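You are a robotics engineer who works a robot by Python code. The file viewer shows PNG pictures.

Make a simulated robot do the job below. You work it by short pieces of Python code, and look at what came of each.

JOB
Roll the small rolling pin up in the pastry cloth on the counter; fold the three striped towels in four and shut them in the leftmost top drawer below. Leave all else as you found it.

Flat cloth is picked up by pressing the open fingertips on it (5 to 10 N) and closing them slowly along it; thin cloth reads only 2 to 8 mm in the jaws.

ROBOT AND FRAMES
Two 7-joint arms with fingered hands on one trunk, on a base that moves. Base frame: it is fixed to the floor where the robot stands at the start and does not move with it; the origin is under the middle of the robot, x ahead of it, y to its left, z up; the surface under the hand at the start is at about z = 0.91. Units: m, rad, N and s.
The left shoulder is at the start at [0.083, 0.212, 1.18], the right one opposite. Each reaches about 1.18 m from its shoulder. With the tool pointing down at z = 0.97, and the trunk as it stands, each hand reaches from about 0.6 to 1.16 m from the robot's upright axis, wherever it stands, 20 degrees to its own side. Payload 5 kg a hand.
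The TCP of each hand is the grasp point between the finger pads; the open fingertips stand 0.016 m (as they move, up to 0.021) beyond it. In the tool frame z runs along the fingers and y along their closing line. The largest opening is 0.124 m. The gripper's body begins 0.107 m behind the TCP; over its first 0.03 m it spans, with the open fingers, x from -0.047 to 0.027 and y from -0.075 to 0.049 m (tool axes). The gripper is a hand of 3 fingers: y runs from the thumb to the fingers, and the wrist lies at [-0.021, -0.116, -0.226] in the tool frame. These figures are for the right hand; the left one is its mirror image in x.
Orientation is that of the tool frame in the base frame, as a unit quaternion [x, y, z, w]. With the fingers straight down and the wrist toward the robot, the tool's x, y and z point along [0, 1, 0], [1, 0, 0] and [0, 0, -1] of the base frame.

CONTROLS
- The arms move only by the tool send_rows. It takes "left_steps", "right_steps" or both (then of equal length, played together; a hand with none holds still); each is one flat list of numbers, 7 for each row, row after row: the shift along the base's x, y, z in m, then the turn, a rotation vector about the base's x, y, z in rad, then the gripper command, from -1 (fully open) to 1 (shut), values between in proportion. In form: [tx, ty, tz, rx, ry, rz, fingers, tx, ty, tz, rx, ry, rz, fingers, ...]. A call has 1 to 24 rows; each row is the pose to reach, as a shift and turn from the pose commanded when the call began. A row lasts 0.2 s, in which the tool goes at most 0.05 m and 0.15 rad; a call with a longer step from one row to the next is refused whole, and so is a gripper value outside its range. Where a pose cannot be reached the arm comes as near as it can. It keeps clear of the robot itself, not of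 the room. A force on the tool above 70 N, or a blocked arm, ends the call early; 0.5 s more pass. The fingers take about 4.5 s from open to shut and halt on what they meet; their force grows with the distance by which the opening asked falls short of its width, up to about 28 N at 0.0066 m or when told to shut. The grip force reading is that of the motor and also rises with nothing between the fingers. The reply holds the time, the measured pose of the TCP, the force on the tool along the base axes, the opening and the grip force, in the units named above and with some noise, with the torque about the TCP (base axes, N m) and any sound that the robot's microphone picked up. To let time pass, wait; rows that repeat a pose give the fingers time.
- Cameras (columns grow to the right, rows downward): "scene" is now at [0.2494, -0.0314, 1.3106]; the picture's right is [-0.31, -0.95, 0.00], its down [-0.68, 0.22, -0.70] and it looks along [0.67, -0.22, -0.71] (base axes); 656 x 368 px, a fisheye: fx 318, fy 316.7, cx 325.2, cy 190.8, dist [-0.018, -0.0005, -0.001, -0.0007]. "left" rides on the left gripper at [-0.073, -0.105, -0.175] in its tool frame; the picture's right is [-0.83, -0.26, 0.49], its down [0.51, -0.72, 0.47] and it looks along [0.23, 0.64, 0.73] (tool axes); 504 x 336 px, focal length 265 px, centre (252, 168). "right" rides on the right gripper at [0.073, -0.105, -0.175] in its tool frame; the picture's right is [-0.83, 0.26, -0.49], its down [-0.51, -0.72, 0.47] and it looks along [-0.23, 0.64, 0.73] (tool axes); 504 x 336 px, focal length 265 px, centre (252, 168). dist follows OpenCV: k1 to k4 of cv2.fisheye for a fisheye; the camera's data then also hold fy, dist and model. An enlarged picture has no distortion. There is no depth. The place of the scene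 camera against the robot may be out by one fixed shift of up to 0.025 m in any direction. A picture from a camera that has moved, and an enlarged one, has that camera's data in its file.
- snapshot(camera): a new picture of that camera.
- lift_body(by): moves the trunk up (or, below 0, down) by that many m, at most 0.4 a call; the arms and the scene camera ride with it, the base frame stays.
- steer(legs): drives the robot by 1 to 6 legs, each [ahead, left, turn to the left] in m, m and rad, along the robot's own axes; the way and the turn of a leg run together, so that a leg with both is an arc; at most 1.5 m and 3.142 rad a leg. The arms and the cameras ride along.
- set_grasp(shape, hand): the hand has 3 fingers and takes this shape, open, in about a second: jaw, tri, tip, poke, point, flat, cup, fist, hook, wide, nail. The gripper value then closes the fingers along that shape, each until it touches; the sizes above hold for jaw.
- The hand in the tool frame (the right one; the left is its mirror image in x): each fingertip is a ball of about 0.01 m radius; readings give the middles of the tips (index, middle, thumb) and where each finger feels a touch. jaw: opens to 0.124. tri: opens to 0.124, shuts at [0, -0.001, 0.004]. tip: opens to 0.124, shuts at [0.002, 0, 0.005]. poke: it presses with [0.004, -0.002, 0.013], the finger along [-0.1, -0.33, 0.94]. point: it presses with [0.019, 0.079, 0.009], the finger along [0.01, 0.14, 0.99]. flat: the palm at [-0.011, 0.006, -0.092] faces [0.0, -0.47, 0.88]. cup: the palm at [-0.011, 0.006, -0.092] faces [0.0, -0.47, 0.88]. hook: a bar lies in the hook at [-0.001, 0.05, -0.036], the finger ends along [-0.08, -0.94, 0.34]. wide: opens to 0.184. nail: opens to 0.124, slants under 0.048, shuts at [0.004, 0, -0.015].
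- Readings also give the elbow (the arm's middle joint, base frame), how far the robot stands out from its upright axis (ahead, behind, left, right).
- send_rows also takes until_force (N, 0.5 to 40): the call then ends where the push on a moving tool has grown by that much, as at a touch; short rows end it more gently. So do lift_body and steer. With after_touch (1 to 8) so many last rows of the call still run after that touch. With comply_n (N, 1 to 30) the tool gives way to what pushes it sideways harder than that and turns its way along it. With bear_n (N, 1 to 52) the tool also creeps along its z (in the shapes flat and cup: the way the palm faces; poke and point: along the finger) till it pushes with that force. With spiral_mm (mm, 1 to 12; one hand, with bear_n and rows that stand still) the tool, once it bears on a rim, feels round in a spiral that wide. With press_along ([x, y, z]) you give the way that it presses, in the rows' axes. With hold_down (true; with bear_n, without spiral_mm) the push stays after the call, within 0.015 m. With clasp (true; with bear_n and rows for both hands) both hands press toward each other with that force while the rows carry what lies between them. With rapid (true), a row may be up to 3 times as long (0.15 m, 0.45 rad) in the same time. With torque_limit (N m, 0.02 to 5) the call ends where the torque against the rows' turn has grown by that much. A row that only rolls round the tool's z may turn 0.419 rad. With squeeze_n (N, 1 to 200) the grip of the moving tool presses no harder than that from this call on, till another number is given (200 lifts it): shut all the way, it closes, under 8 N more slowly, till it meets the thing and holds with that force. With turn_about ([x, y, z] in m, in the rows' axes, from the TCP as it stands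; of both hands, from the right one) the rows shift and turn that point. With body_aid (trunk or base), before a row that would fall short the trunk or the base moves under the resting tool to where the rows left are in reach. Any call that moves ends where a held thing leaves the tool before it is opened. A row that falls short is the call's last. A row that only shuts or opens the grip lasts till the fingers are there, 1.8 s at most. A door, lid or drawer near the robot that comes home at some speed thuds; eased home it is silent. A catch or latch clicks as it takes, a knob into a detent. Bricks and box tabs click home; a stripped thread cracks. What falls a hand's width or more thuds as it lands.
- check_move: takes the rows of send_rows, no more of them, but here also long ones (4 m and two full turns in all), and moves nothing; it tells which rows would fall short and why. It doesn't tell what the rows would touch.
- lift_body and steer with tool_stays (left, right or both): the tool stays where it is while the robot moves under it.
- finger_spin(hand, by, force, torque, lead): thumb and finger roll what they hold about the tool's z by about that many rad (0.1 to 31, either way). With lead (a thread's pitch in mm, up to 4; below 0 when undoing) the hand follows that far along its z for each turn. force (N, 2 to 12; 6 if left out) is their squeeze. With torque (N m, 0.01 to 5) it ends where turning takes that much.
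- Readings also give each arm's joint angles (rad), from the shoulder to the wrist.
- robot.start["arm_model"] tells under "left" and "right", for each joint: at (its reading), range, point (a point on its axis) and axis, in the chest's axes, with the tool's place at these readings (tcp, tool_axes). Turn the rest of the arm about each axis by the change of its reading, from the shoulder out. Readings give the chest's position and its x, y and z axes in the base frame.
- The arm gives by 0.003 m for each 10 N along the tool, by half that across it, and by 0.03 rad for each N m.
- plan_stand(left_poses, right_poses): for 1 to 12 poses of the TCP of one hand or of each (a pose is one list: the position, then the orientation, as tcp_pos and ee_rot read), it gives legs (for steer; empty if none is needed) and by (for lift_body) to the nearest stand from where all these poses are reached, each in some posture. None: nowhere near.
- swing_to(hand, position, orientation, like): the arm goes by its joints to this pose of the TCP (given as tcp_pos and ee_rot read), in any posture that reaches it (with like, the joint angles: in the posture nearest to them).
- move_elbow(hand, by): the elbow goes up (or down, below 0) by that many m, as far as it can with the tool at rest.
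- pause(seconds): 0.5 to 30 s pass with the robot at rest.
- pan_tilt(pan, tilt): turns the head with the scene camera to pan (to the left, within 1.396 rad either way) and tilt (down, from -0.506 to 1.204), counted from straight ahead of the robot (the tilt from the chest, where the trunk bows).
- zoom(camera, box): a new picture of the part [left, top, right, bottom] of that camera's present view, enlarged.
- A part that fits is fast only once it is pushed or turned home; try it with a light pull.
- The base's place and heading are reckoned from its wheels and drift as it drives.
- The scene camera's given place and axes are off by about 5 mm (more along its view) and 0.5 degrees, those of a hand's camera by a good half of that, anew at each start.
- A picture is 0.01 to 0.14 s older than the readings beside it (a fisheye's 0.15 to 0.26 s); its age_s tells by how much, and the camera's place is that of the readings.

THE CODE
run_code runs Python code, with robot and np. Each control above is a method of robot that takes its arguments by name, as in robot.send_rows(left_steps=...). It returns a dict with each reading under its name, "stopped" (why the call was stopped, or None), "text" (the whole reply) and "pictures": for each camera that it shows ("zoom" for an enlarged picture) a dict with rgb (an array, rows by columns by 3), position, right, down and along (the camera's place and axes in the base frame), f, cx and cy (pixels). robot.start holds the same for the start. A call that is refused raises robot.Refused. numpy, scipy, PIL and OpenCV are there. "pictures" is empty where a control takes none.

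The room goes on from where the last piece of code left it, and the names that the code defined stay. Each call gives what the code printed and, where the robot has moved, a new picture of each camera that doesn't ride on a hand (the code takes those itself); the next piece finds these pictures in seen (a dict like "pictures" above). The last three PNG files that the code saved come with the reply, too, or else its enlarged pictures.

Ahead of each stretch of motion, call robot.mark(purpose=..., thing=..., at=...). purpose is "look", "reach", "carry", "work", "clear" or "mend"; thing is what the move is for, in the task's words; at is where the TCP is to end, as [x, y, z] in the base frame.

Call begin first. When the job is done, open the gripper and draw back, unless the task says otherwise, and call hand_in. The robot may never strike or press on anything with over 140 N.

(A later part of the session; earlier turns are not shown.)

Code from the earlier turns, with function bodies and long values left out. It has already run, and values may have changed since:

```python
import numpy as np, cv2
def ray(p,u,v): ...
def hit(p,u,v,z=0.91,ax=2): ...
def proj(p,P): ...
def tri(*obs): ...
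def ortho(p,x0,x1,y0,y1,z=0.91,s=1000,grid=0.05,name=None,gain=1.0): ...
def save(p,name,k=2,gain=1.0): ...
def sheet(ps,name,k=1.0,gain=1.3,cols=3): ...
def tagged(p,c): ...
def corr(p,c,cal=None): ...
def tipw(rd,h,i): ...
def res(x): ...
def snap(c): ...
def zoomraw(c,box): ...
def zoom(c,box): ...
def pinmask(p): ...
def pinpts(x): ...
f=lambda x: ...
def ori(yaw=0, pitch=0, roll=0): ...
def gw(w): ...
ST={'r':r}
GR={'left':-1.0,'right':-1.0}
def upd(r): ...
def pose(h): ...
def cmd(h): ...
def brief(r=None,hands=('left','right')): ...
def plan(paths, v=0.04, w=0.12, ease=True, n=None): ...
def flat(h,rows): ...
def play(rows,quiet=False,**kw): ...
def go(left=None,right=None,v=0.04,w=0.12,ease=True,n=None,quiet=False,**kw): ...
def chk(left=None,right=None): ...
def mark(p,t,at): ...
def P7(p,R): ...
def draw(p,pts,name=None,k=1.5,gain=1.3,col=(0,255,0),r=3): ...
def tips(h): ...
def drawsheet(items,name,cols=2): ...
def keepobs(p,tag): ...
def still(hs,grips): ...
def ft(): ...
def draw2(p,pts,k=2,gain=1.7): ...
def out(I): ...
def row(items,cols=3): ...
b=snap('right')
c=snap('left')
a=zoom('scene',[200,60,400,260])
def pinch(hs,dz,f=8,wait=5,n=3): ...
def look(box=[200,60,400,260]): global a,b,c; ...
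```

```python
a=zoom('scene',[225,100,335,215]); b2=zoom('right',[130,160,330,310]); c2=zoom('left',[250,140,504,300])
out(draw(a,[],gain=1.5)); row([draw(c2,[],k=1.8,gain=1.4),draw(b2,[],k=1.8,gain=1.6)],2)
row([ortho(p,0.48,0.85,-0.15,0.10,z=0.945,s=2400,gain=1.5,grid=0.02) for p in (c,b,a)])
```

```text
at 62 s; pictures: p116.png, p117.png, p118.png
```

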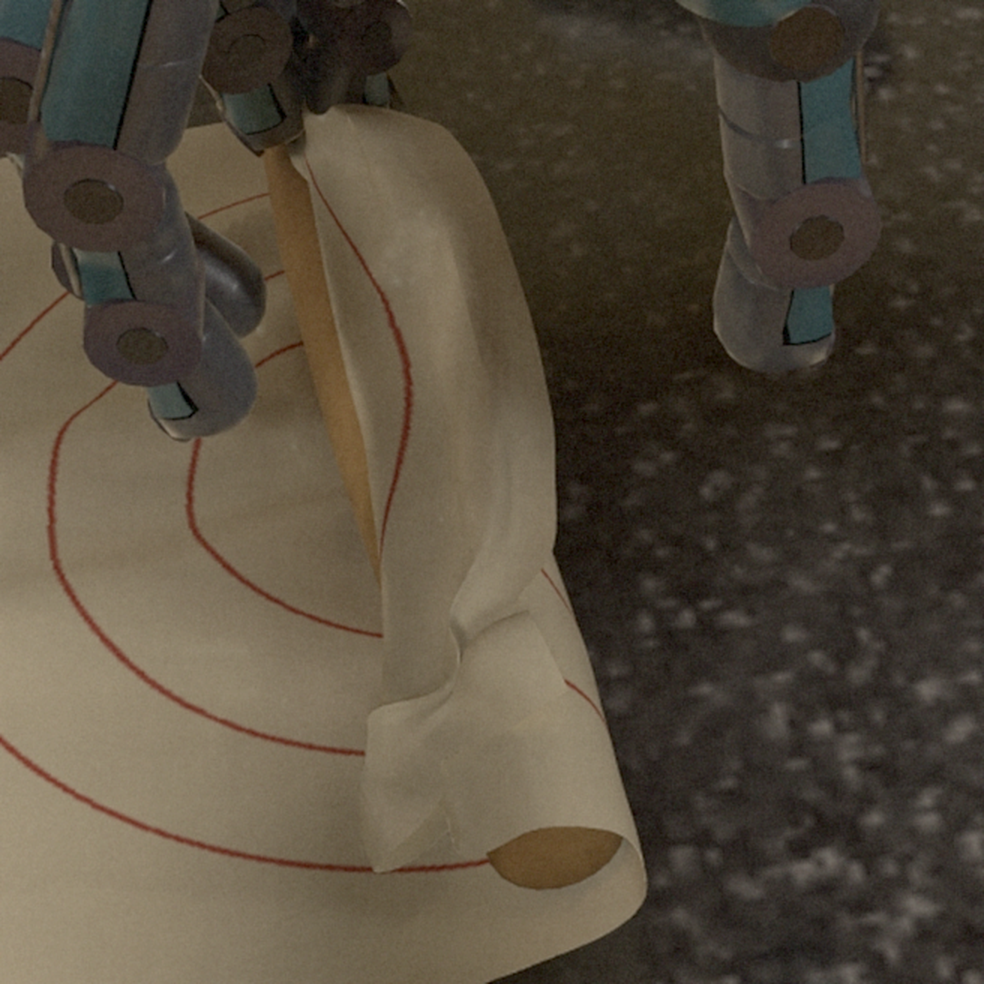

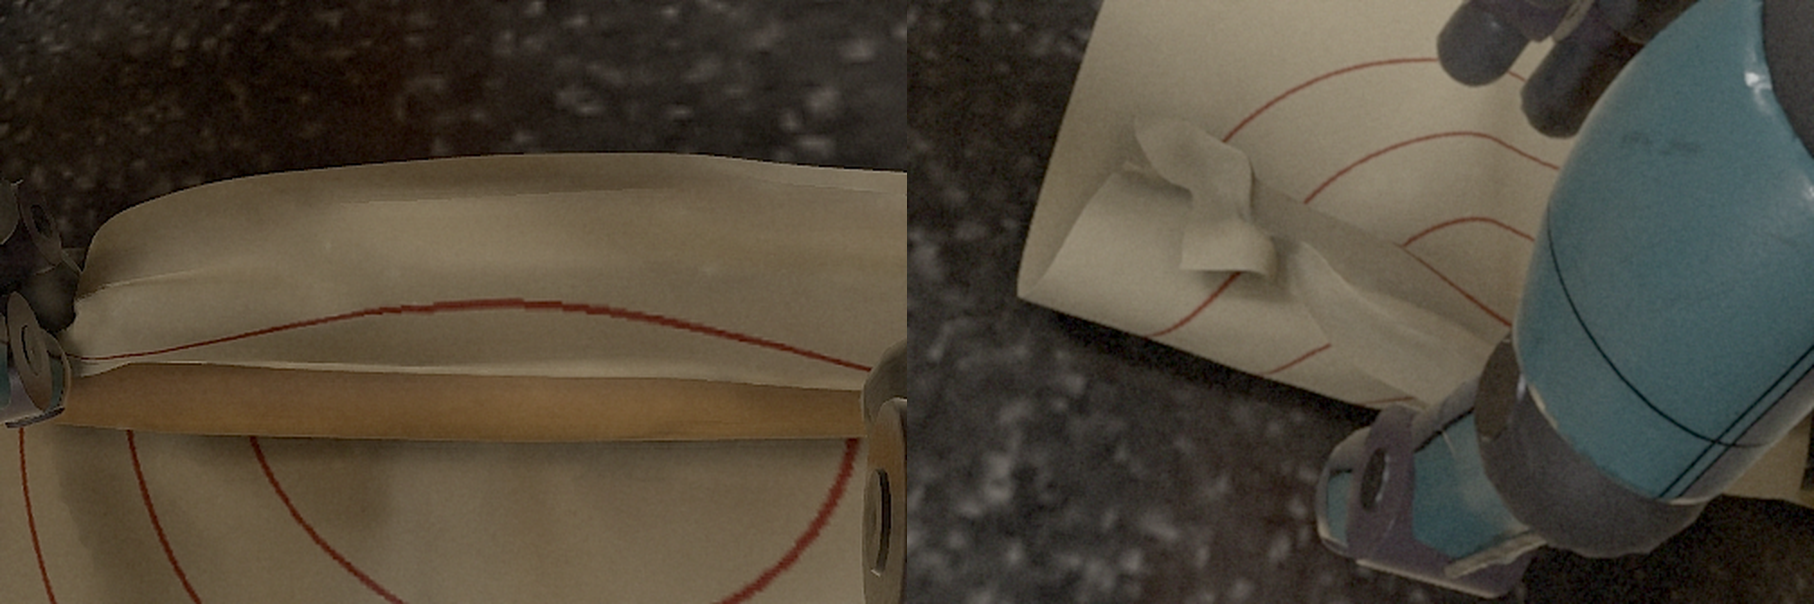

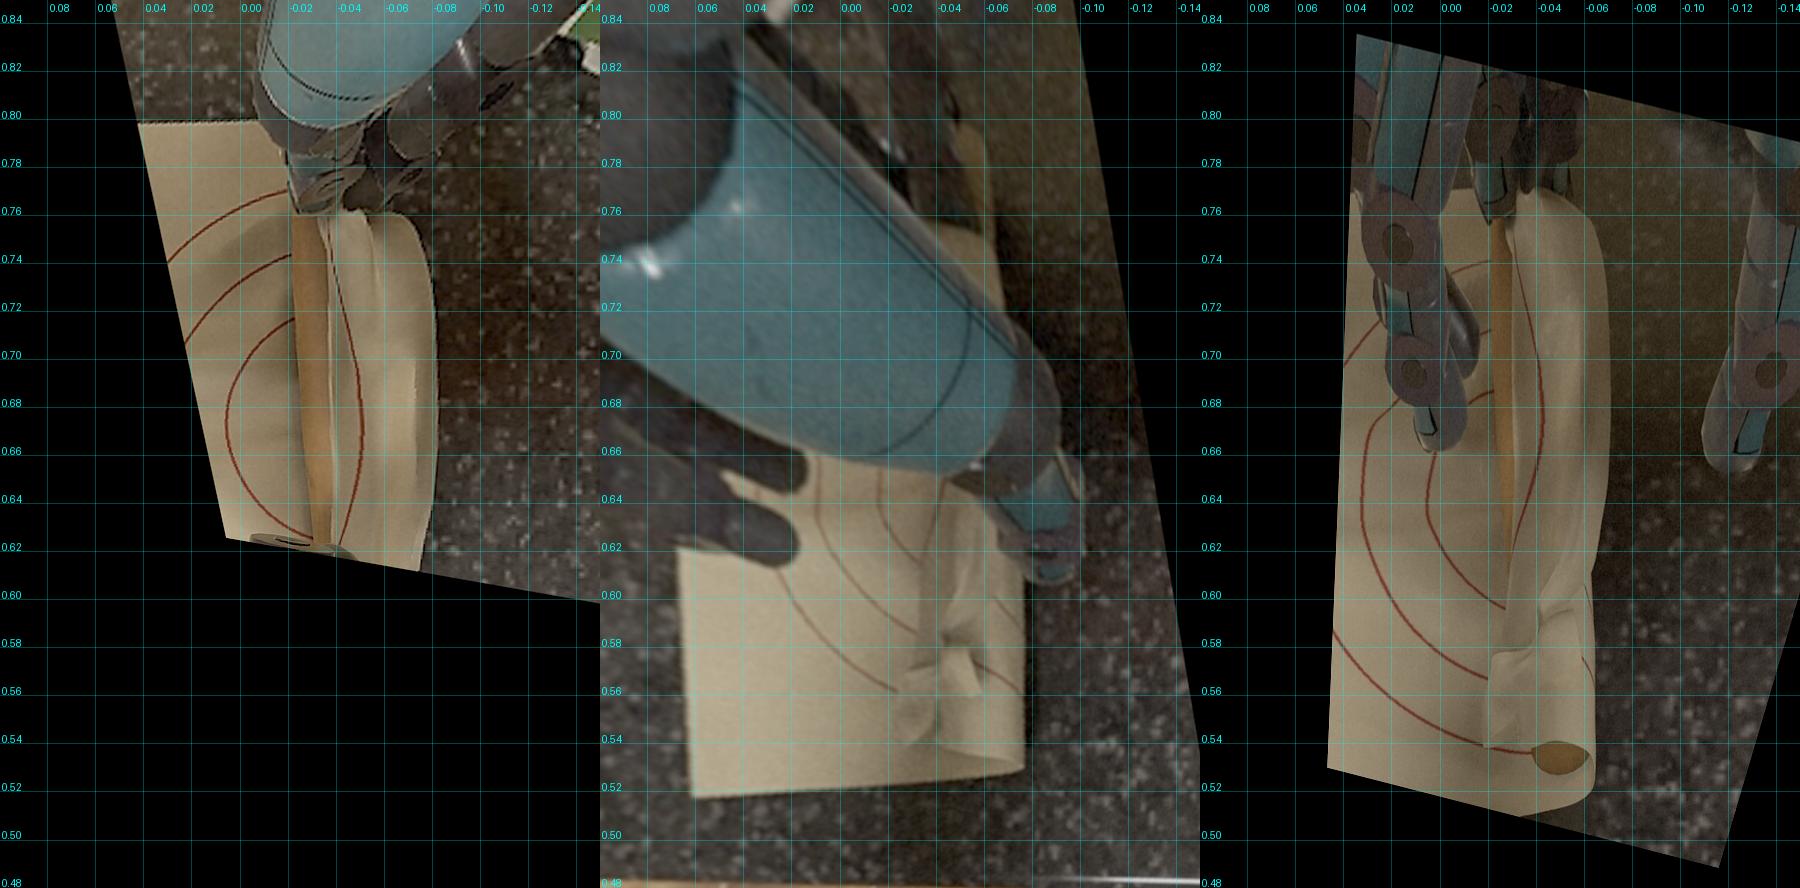

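```python
print(hit(a,553/1.5,857/1.5,0.925))
mark('clear','pastry cloth',[0.765,-0.04,1.01])
p,R=cmd('left')
go(left=[(p+[0,0.002,0.003],None,gw(0.032))],n=1,quiet=True)
a1=zoom('scene',[225,100,335,215])
go(left=[(p+[0,0.002,0.05],None,gw(0.045))],v=0.02)
a=zoom('scene',[225,100,335,215]); c=snap('left'); b=snap('right')
row([draw(a1,[],gain=1.5,k=1.4),draw(a,[],gain=1.5,k=1.4)],2); row([draw(c,[],k=1.8,gain=1.4),draw(b,[],k=1.8,gain=1.6)],2)
row([ortho(p,0.48,0.85,-0.15,0.10,z=0.945,s=2400,gain=1.5,grid=0.02) for p in (c,b,a)])
```

```text
[ 0.5506 -0.0504  0.925 ]
t 64.4 stopped: None
  left [ 0.7686 -0.0375  1.0122] ypr [-60.1   1.9   0.1] F [0.2, 0.2, -0.1] w 0.0443 ff 0.1 elb [0.498, 0.402, 1.032]
   > left joints allow a turn about the tool's z of: [2.793, -2.967]
at 64 s; pictures: scene, p119.png, p120.png, p121.png
```

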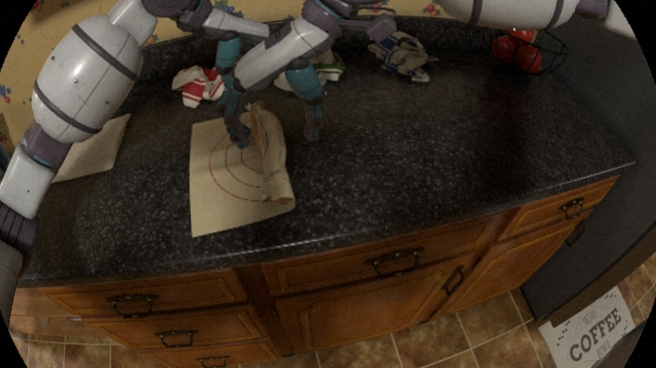

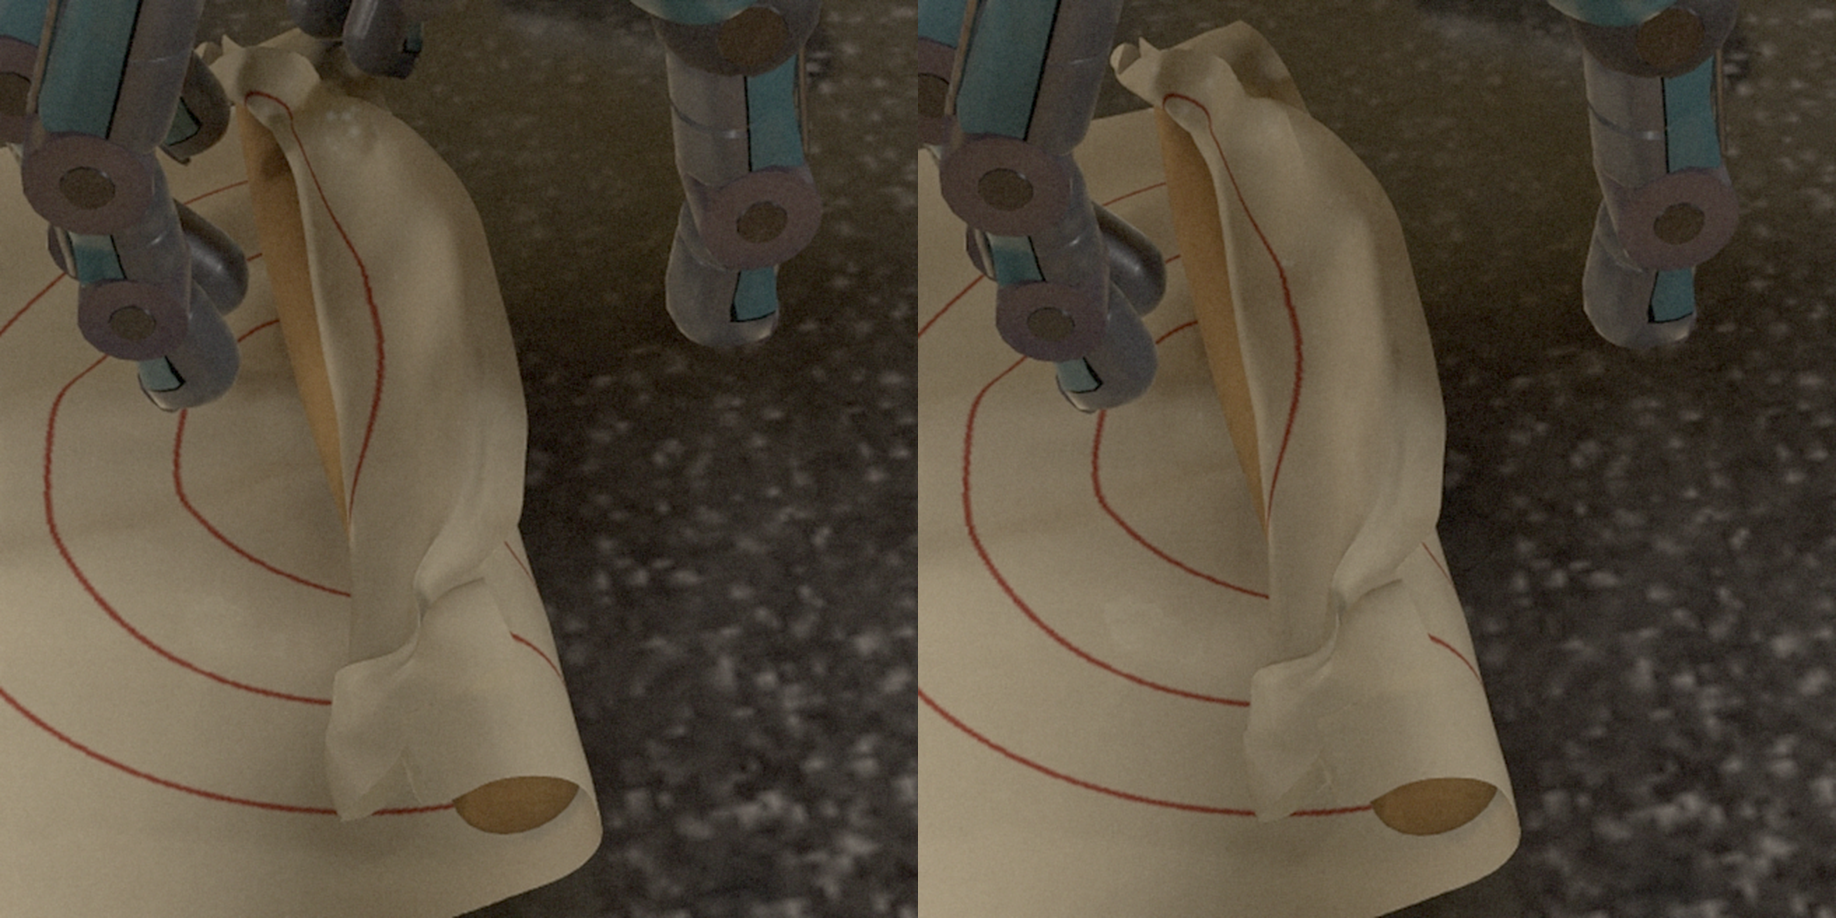

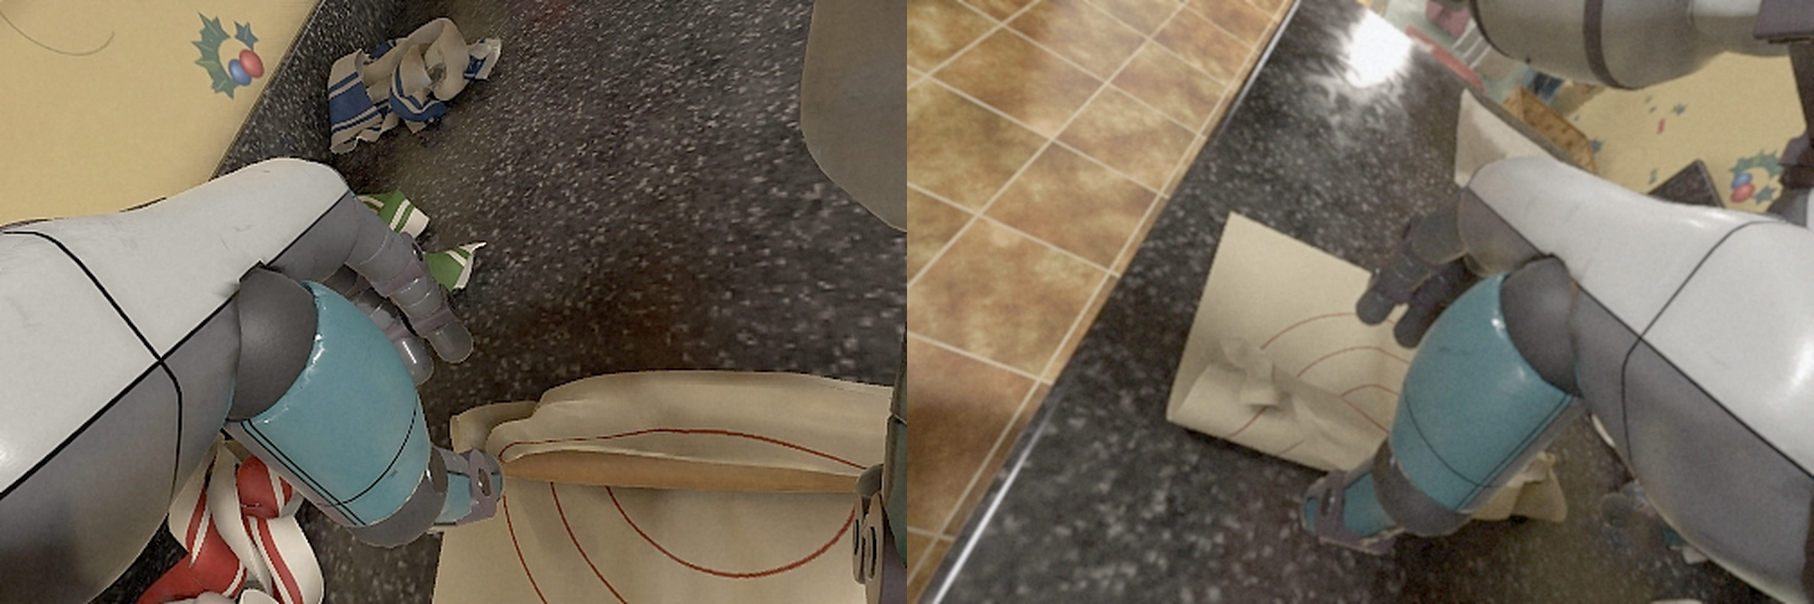

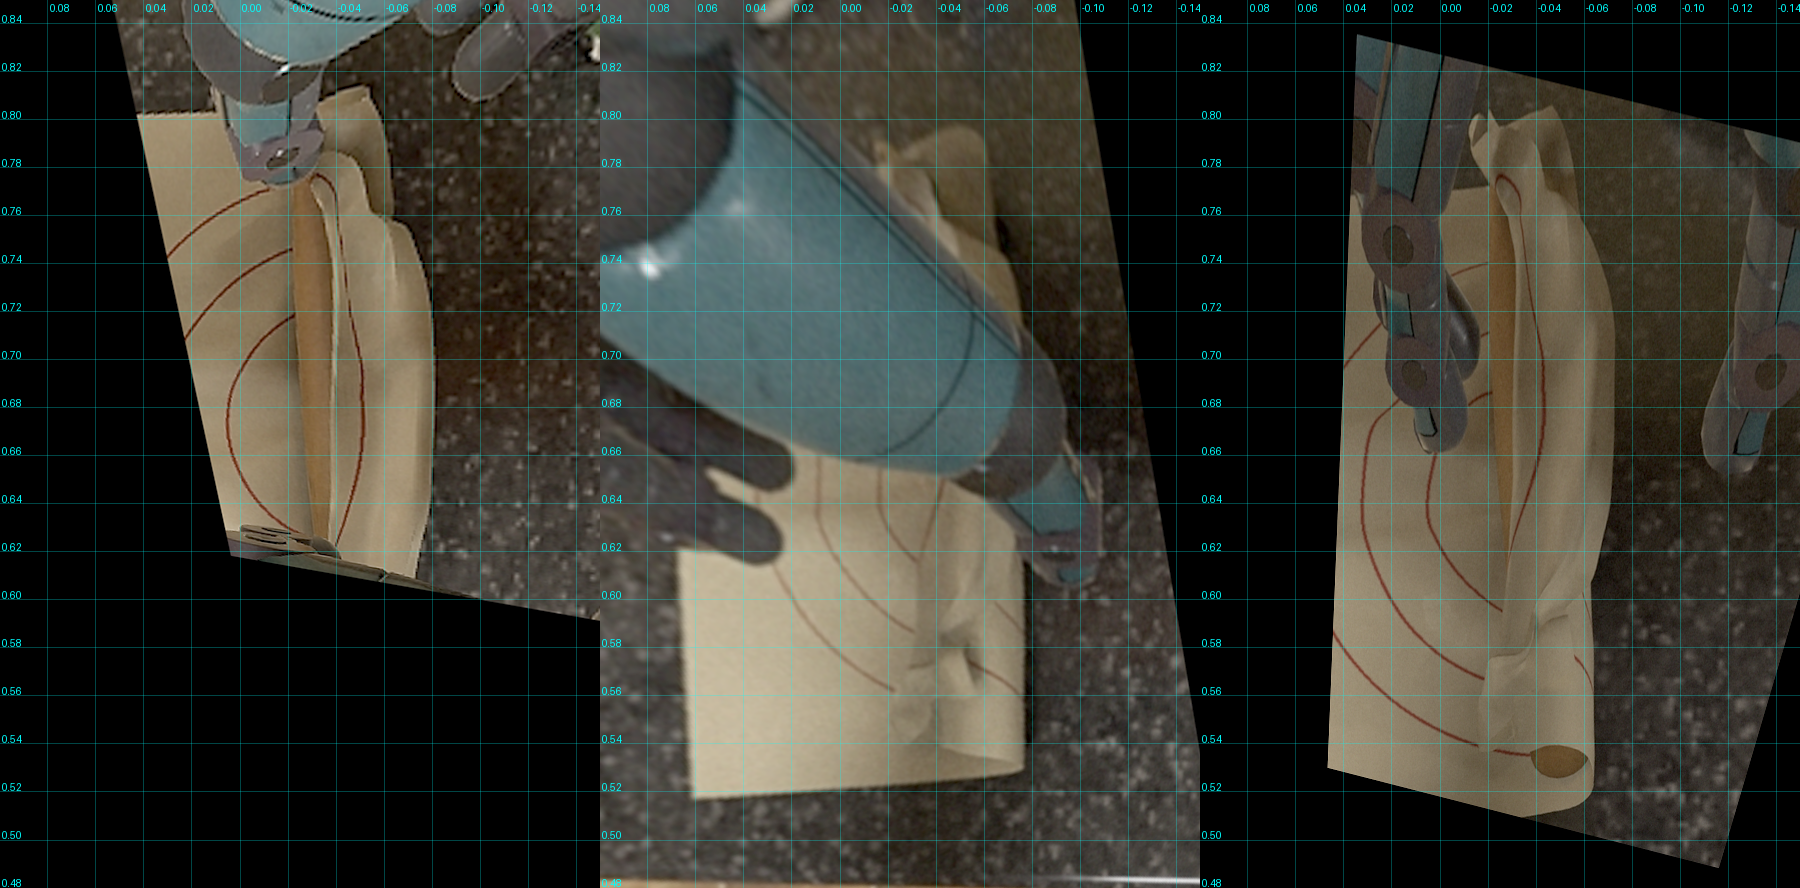

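```python
def at_tip(P,R,off): return np.array(P,float)-R.apply(off)
TH=np.array([0.0005,-0.05,0.004])
Y=94; yc=-0.045; x0=0.695
def th(y,z,pitch,x=None): R=ori(Y,pitch); return (at_tip([x0 if x is None else x,y,z-0.002],R,TH),R,None)
wp=[th(-0.122,0.975,15),th(-0.108,0.928,30)]
chk(right=wp+[th(-0.078,0.925,30),th(-0.045,0.963,20),th(-0.008,0.94,0)])
mark('reach','pastry cloth',wp[-1][0])
go(right=[(None,None,None)]+wp,left=[([0.765,0.03,1.03],None,None),([0.76,0.12,1.04],ori(-62),None),([0.75,0.19,1.04],ori(-65),None)],v=0.03)
a=zoom('scene',[225,100,335,215]); c=snap('left'); b=snap('right')
out(draw(a,tips('right'),gain=1.5,k=1.4)); row([draw(c,[],k=1.8,gain=1.4),draw(b,tips('right'),k=1.8,gain=1.6)],2); print(tips('right'))
```

```text
right hand would fall short: row 5 (row 5: the arm would meet the other arm; short by 0.013 m and 0.087 rad; the last pose is in reach with the trunk moved by -0.05 m; with body_aid the robot looks for a place from which the rows are in reach)
right fingertips at the last pose, as now bent (base frame): [[0.681, 0.09, 0.934], [0.706, 0.091, 0.934], [0.697, -0.01, 0.934]]
t 66.8 stopped: None
  left [0.7506 0.1903 1.0355] ypr [-65.3   0.3  -0.1] F [-0.1, 0.0, -0.1] w 0.0445 ff 0.1 elb [0.4098, 0.537, 1.047]
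  right [ 0.6946 -0.0673  0.951 ] ypr [94.  29.9 -0. ] F [0.0, 0.5, 0.4] w 0.0794 ff 0.0 elb [0.402, -0.5691, 1.151]
   > left joints allow a turn about the tool's z of: [2.618, -3.491]
   > right joints allow a turn about the tool's z of: [1.396, -2.269]
[array([ 0.6821, -0.0223,  0.9712]), array([ 0.7078, -0.0213,  0.9707]), array([ 0.6981, -0.1098,  0.9224])]
at 67 s; pictures: scene, p122.png, p123.png
```

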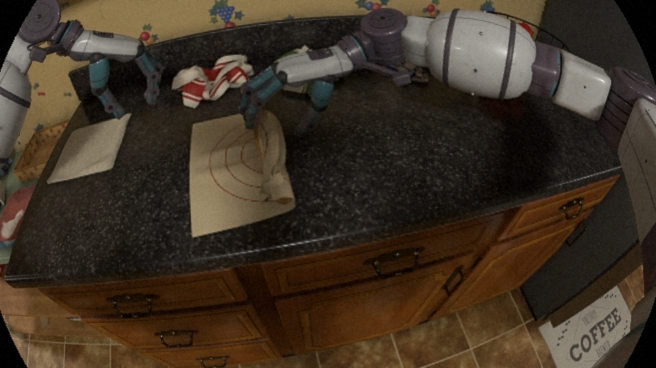

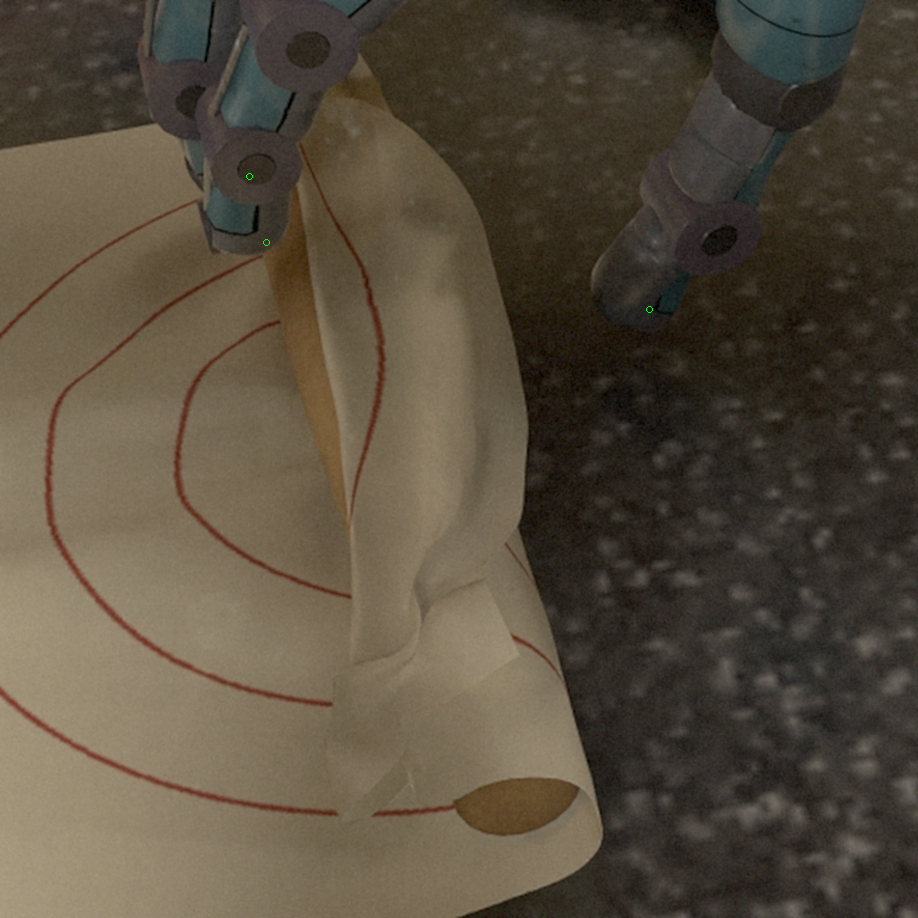

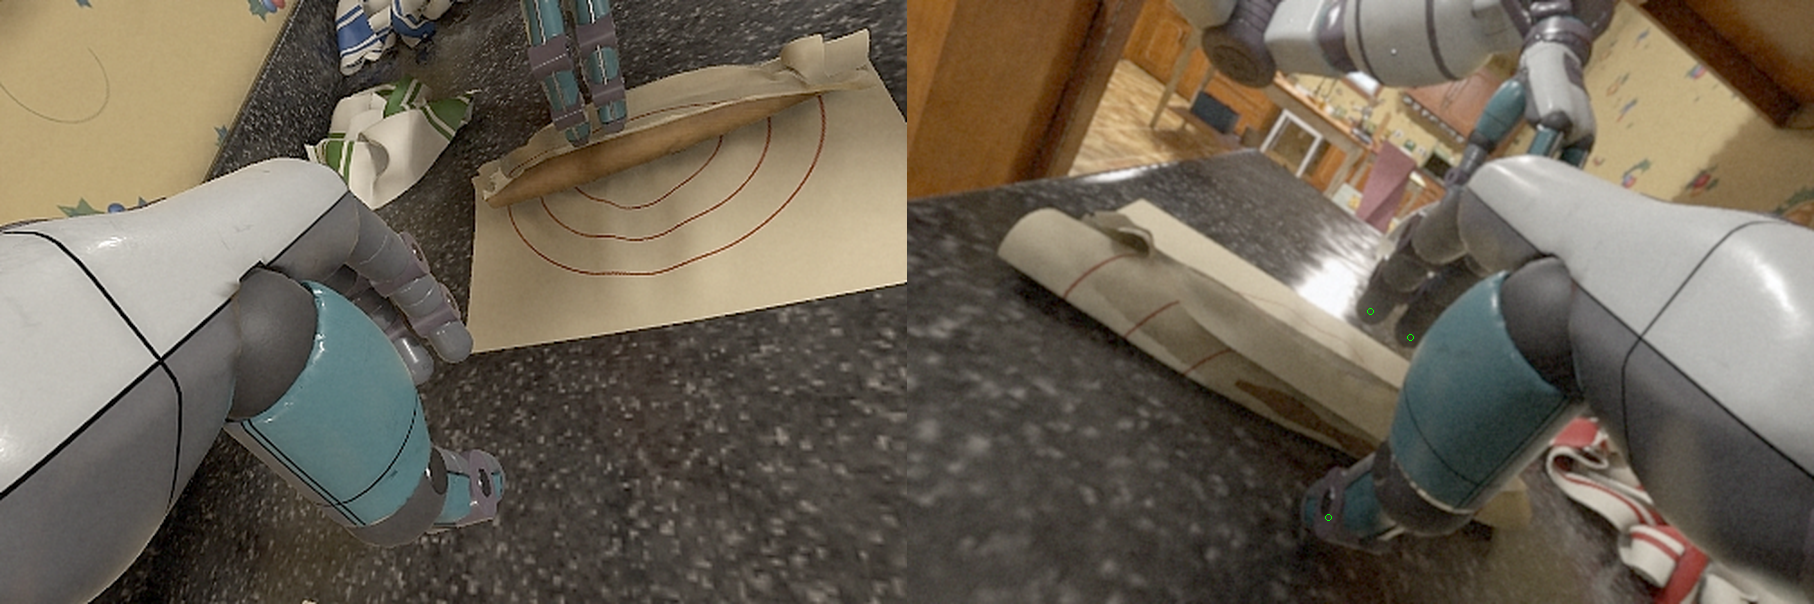

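```python
mark('work','pastry cloth',th(-0.008,0.94,0)[0])
go(right=[th(-0.077,0.927,30),th(-0.0715,0.946,30),th(-0.058,0.961,28),th(-0.046,0.966,25)],v=0.008)
def look2(box=[225,100,335,215]):
    global a,b,c
    a=zoom('scene',box); c=snap('left'); b=snap('right')
    out(draw(a,[],gain=1.5,k=1.4)); row([draw(c,[],k=1.8,gain=1.4),draw(b,[],k=1.8,gain=1.6)],2)
look2(); print(tips('right'))
```

```text
t 69.7 stopped: None
  right [ 0.6935 -0.0032  0.9855] ypr [94.2 25.3 -0.2] F [0.0, 0.4, 0.1] w 0.0794 ff 0.1 elb [0.439, -0.5331, 1.1909]
   > right joints allow a turn about the tool's z of: [0.873, -0.873]
[array([0.6808, 0.0433, 1.002 ]), array([0.7065, 0.0442, 1.0016]), array([ 0.6973, -0.0478,  0.9604])]
at 70 s; pictures: scene, p124.png, p125.png
```

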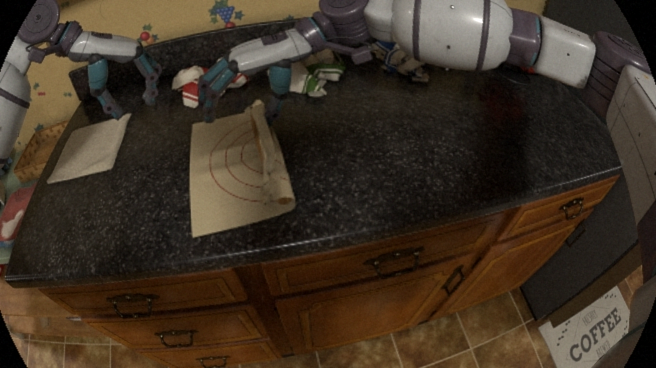

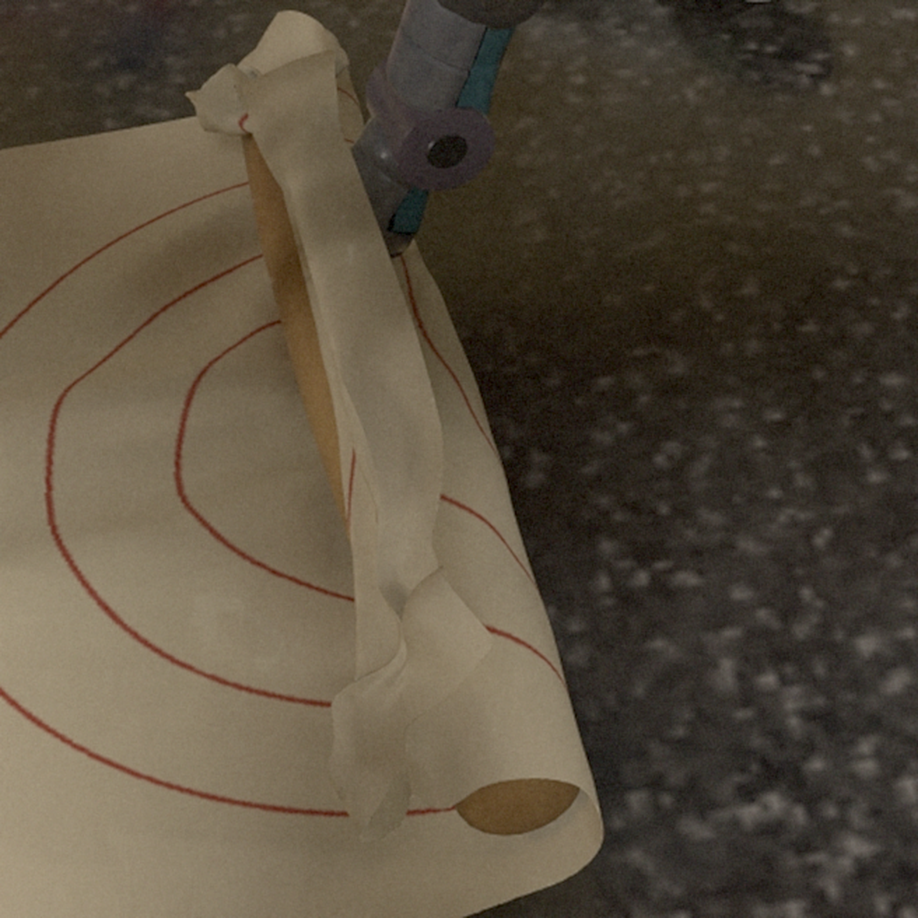

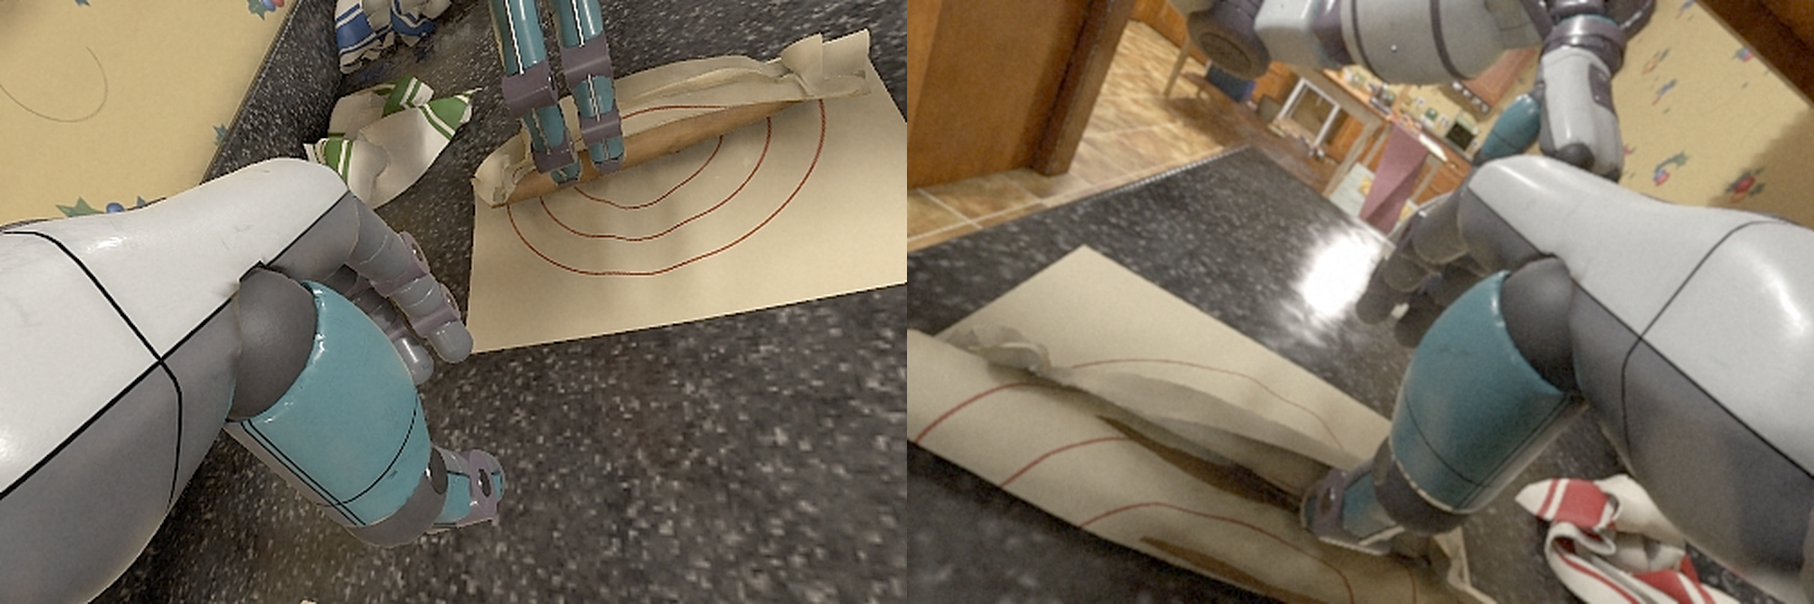

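```python
go(right=[th(-0.028,0.966,20,0.69),th(-0.010,0.957,12,0.68),th(0.0,0.945,5,0.67)],v=0.008)
look2(); print(tips('right'))
```

```text
t 72.3 stopped: None
  right [0.6676 0.0489 0.9479] ypr [94.2  5.3  0. ] F [-0.2, 0.2, 0.2] w 0.0794 ff 0.1 elb [0.484, -0.453, 1.283]
   > right joints allow a turn about the tool's z of: [0.349, -0.349]
[array([0.6546, 0.0981, 0.9472]), array([0.6803, 0.0991, 0.9471]), array([ 0.6718, -0.0016,  0.9397])]
at 72 s; pictures: scene, p126.png, p127.png
```

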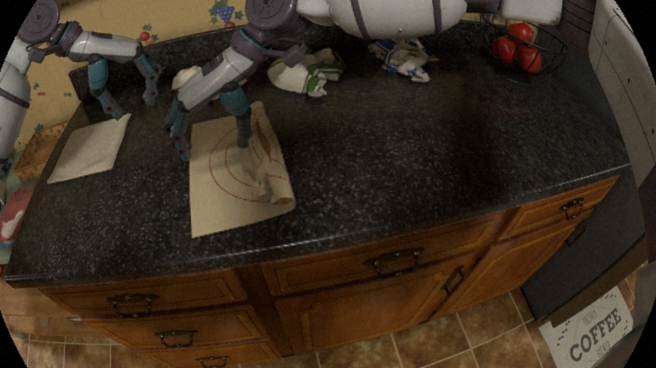

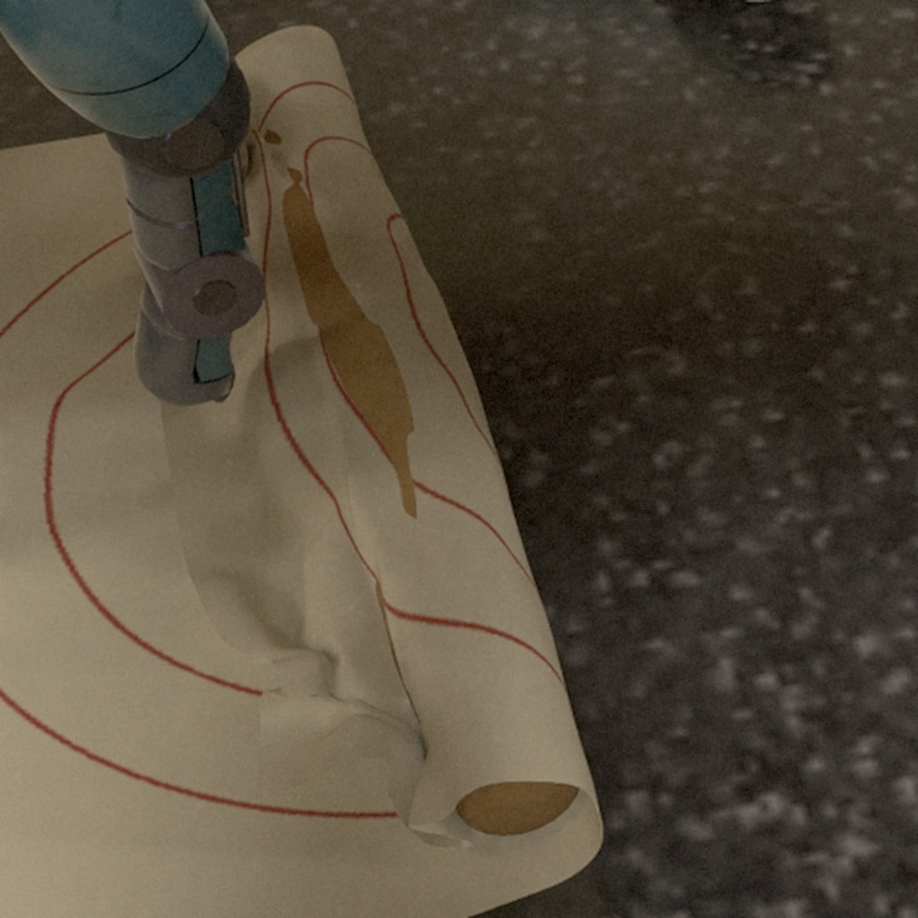

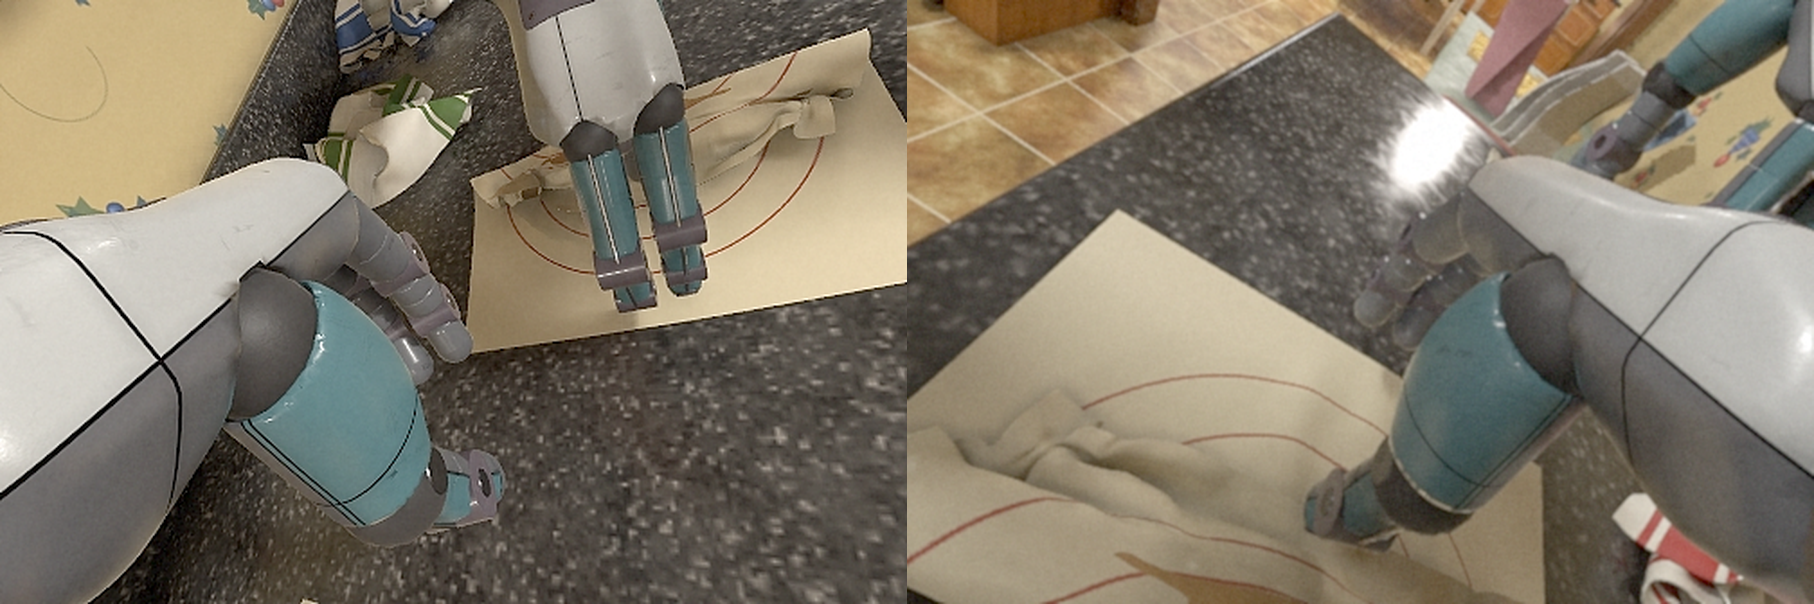

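```python
a=zoom('scene',[170,90,330,250]); c2=zoom('left',[250,0,504,170])
row([ortho(p,0.48,0.85,-0.10,0.15,z=zz,s=2400,gain=1.5,grid=0.02) for p,zz in ((c2,0.912),(a,0.912),(a,0.929))])
out(draw(c2,[],k=2.4))
print(ST['r']['right_joint angles'],ST['r']['left_joint angles'])
```

```text
[-0.74, 2.545, 1.155, 1.796, 2.307, -0.689, -0.846] [1.655, 0.794, -0.726, 1.735, 1.543, -1.494, -0.353]
at 72 s; pictures: p128.png, p129.png
```

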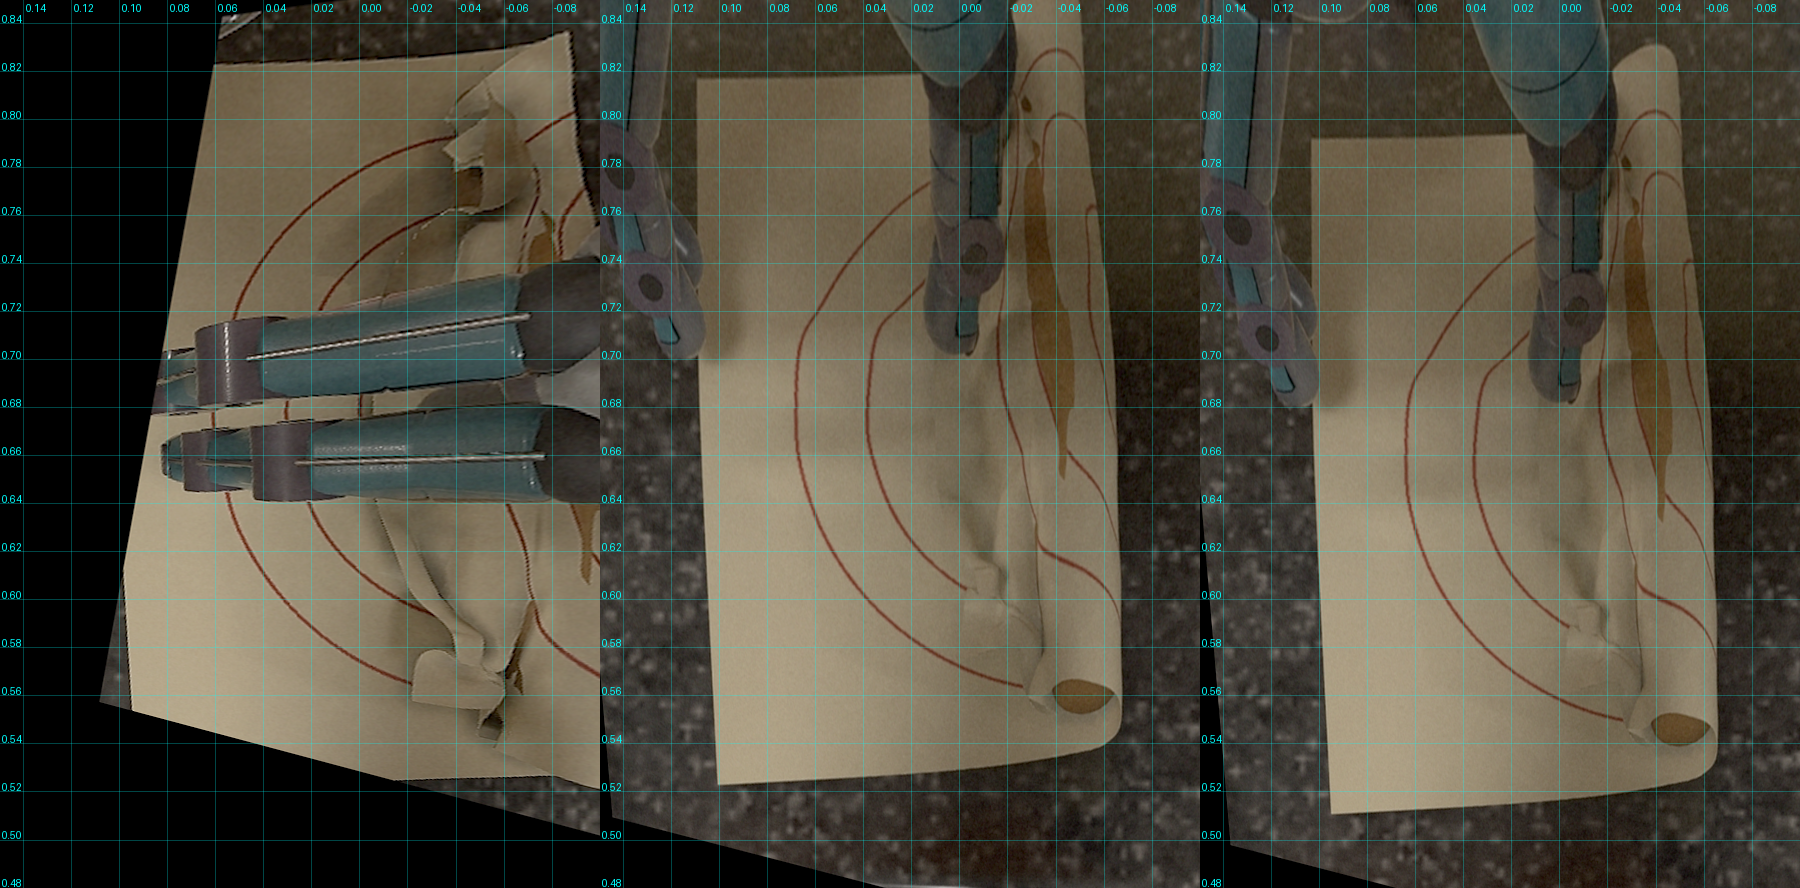

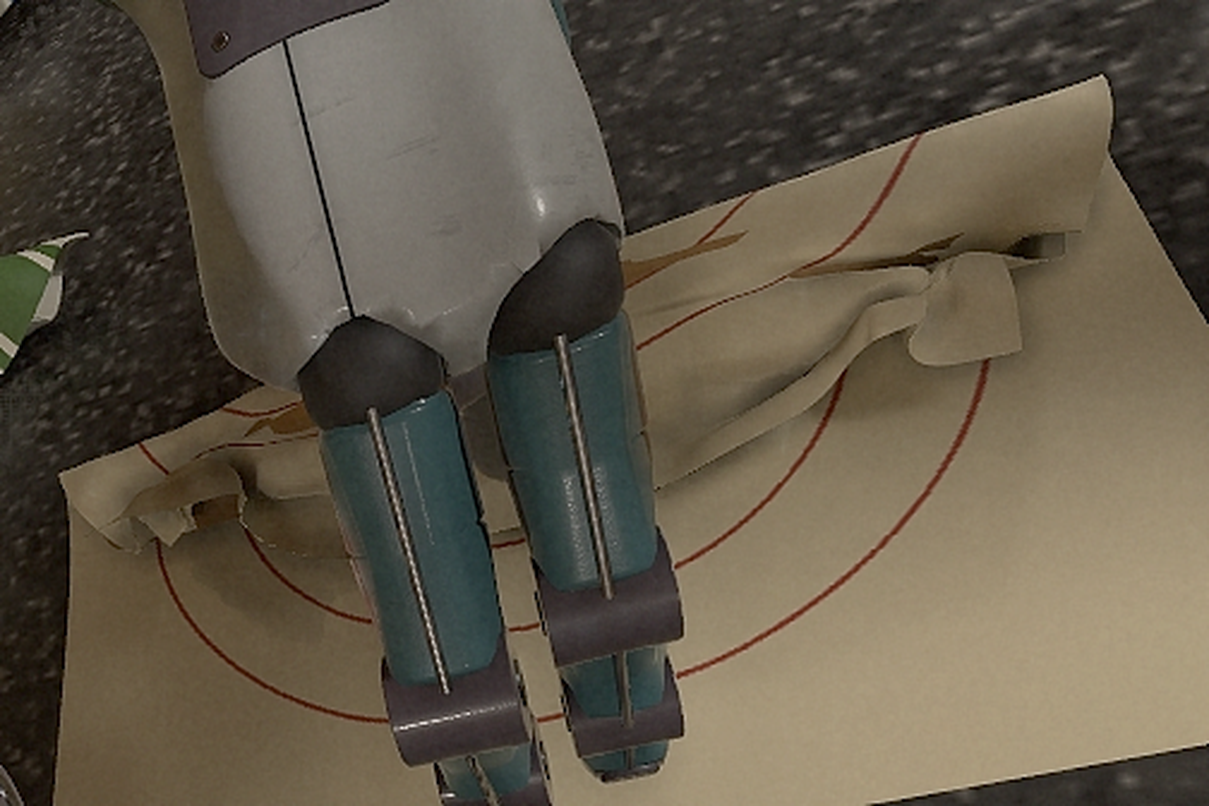

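```python
mark('reach','small rolling pin',[0.675,-0.09,0.89])
go(right=[([0.669,0.035,0.99],ori(94,10),None),([0.675,-0.07,0.995],ori(94,28),gw(0.1))],v=0.035,quiet=True)
r=upd(robot.set_grasp(shape='flat',hand='right')); GR['right']=-1.0; brief(r,['right']); ft(); print(tips('right'))
look2([200,20,440,260])
```

```text
t 75.4 stopped: None
  right [ 0.6763 -0.0714  0.9918] ypr [93.9 27.9 -0.2] F [0.0, 0.5, 0.3] w 0.1189 ff 0.1 elb [0.3901, -0.5801, 1.1819]
left [[-0.0089, 0.0322, 0.006], [0.0164, 0.032, 0.0046], [-0.0001, -0.0332, 0.0035]]
right [[0.0159, 0.116, -0.027], [-0.0151, 0.1255, -0.0177], [0.0582, 0.065, -0.0556]]
[array([0.6542, 0.0172, 1.0699]), array([0.6843, 0.032 , 1.0662]), array([ 0.6159, -0.044 ,  1.0712])]
at 75 s; pictures: scene, p130.png, p131.png
```

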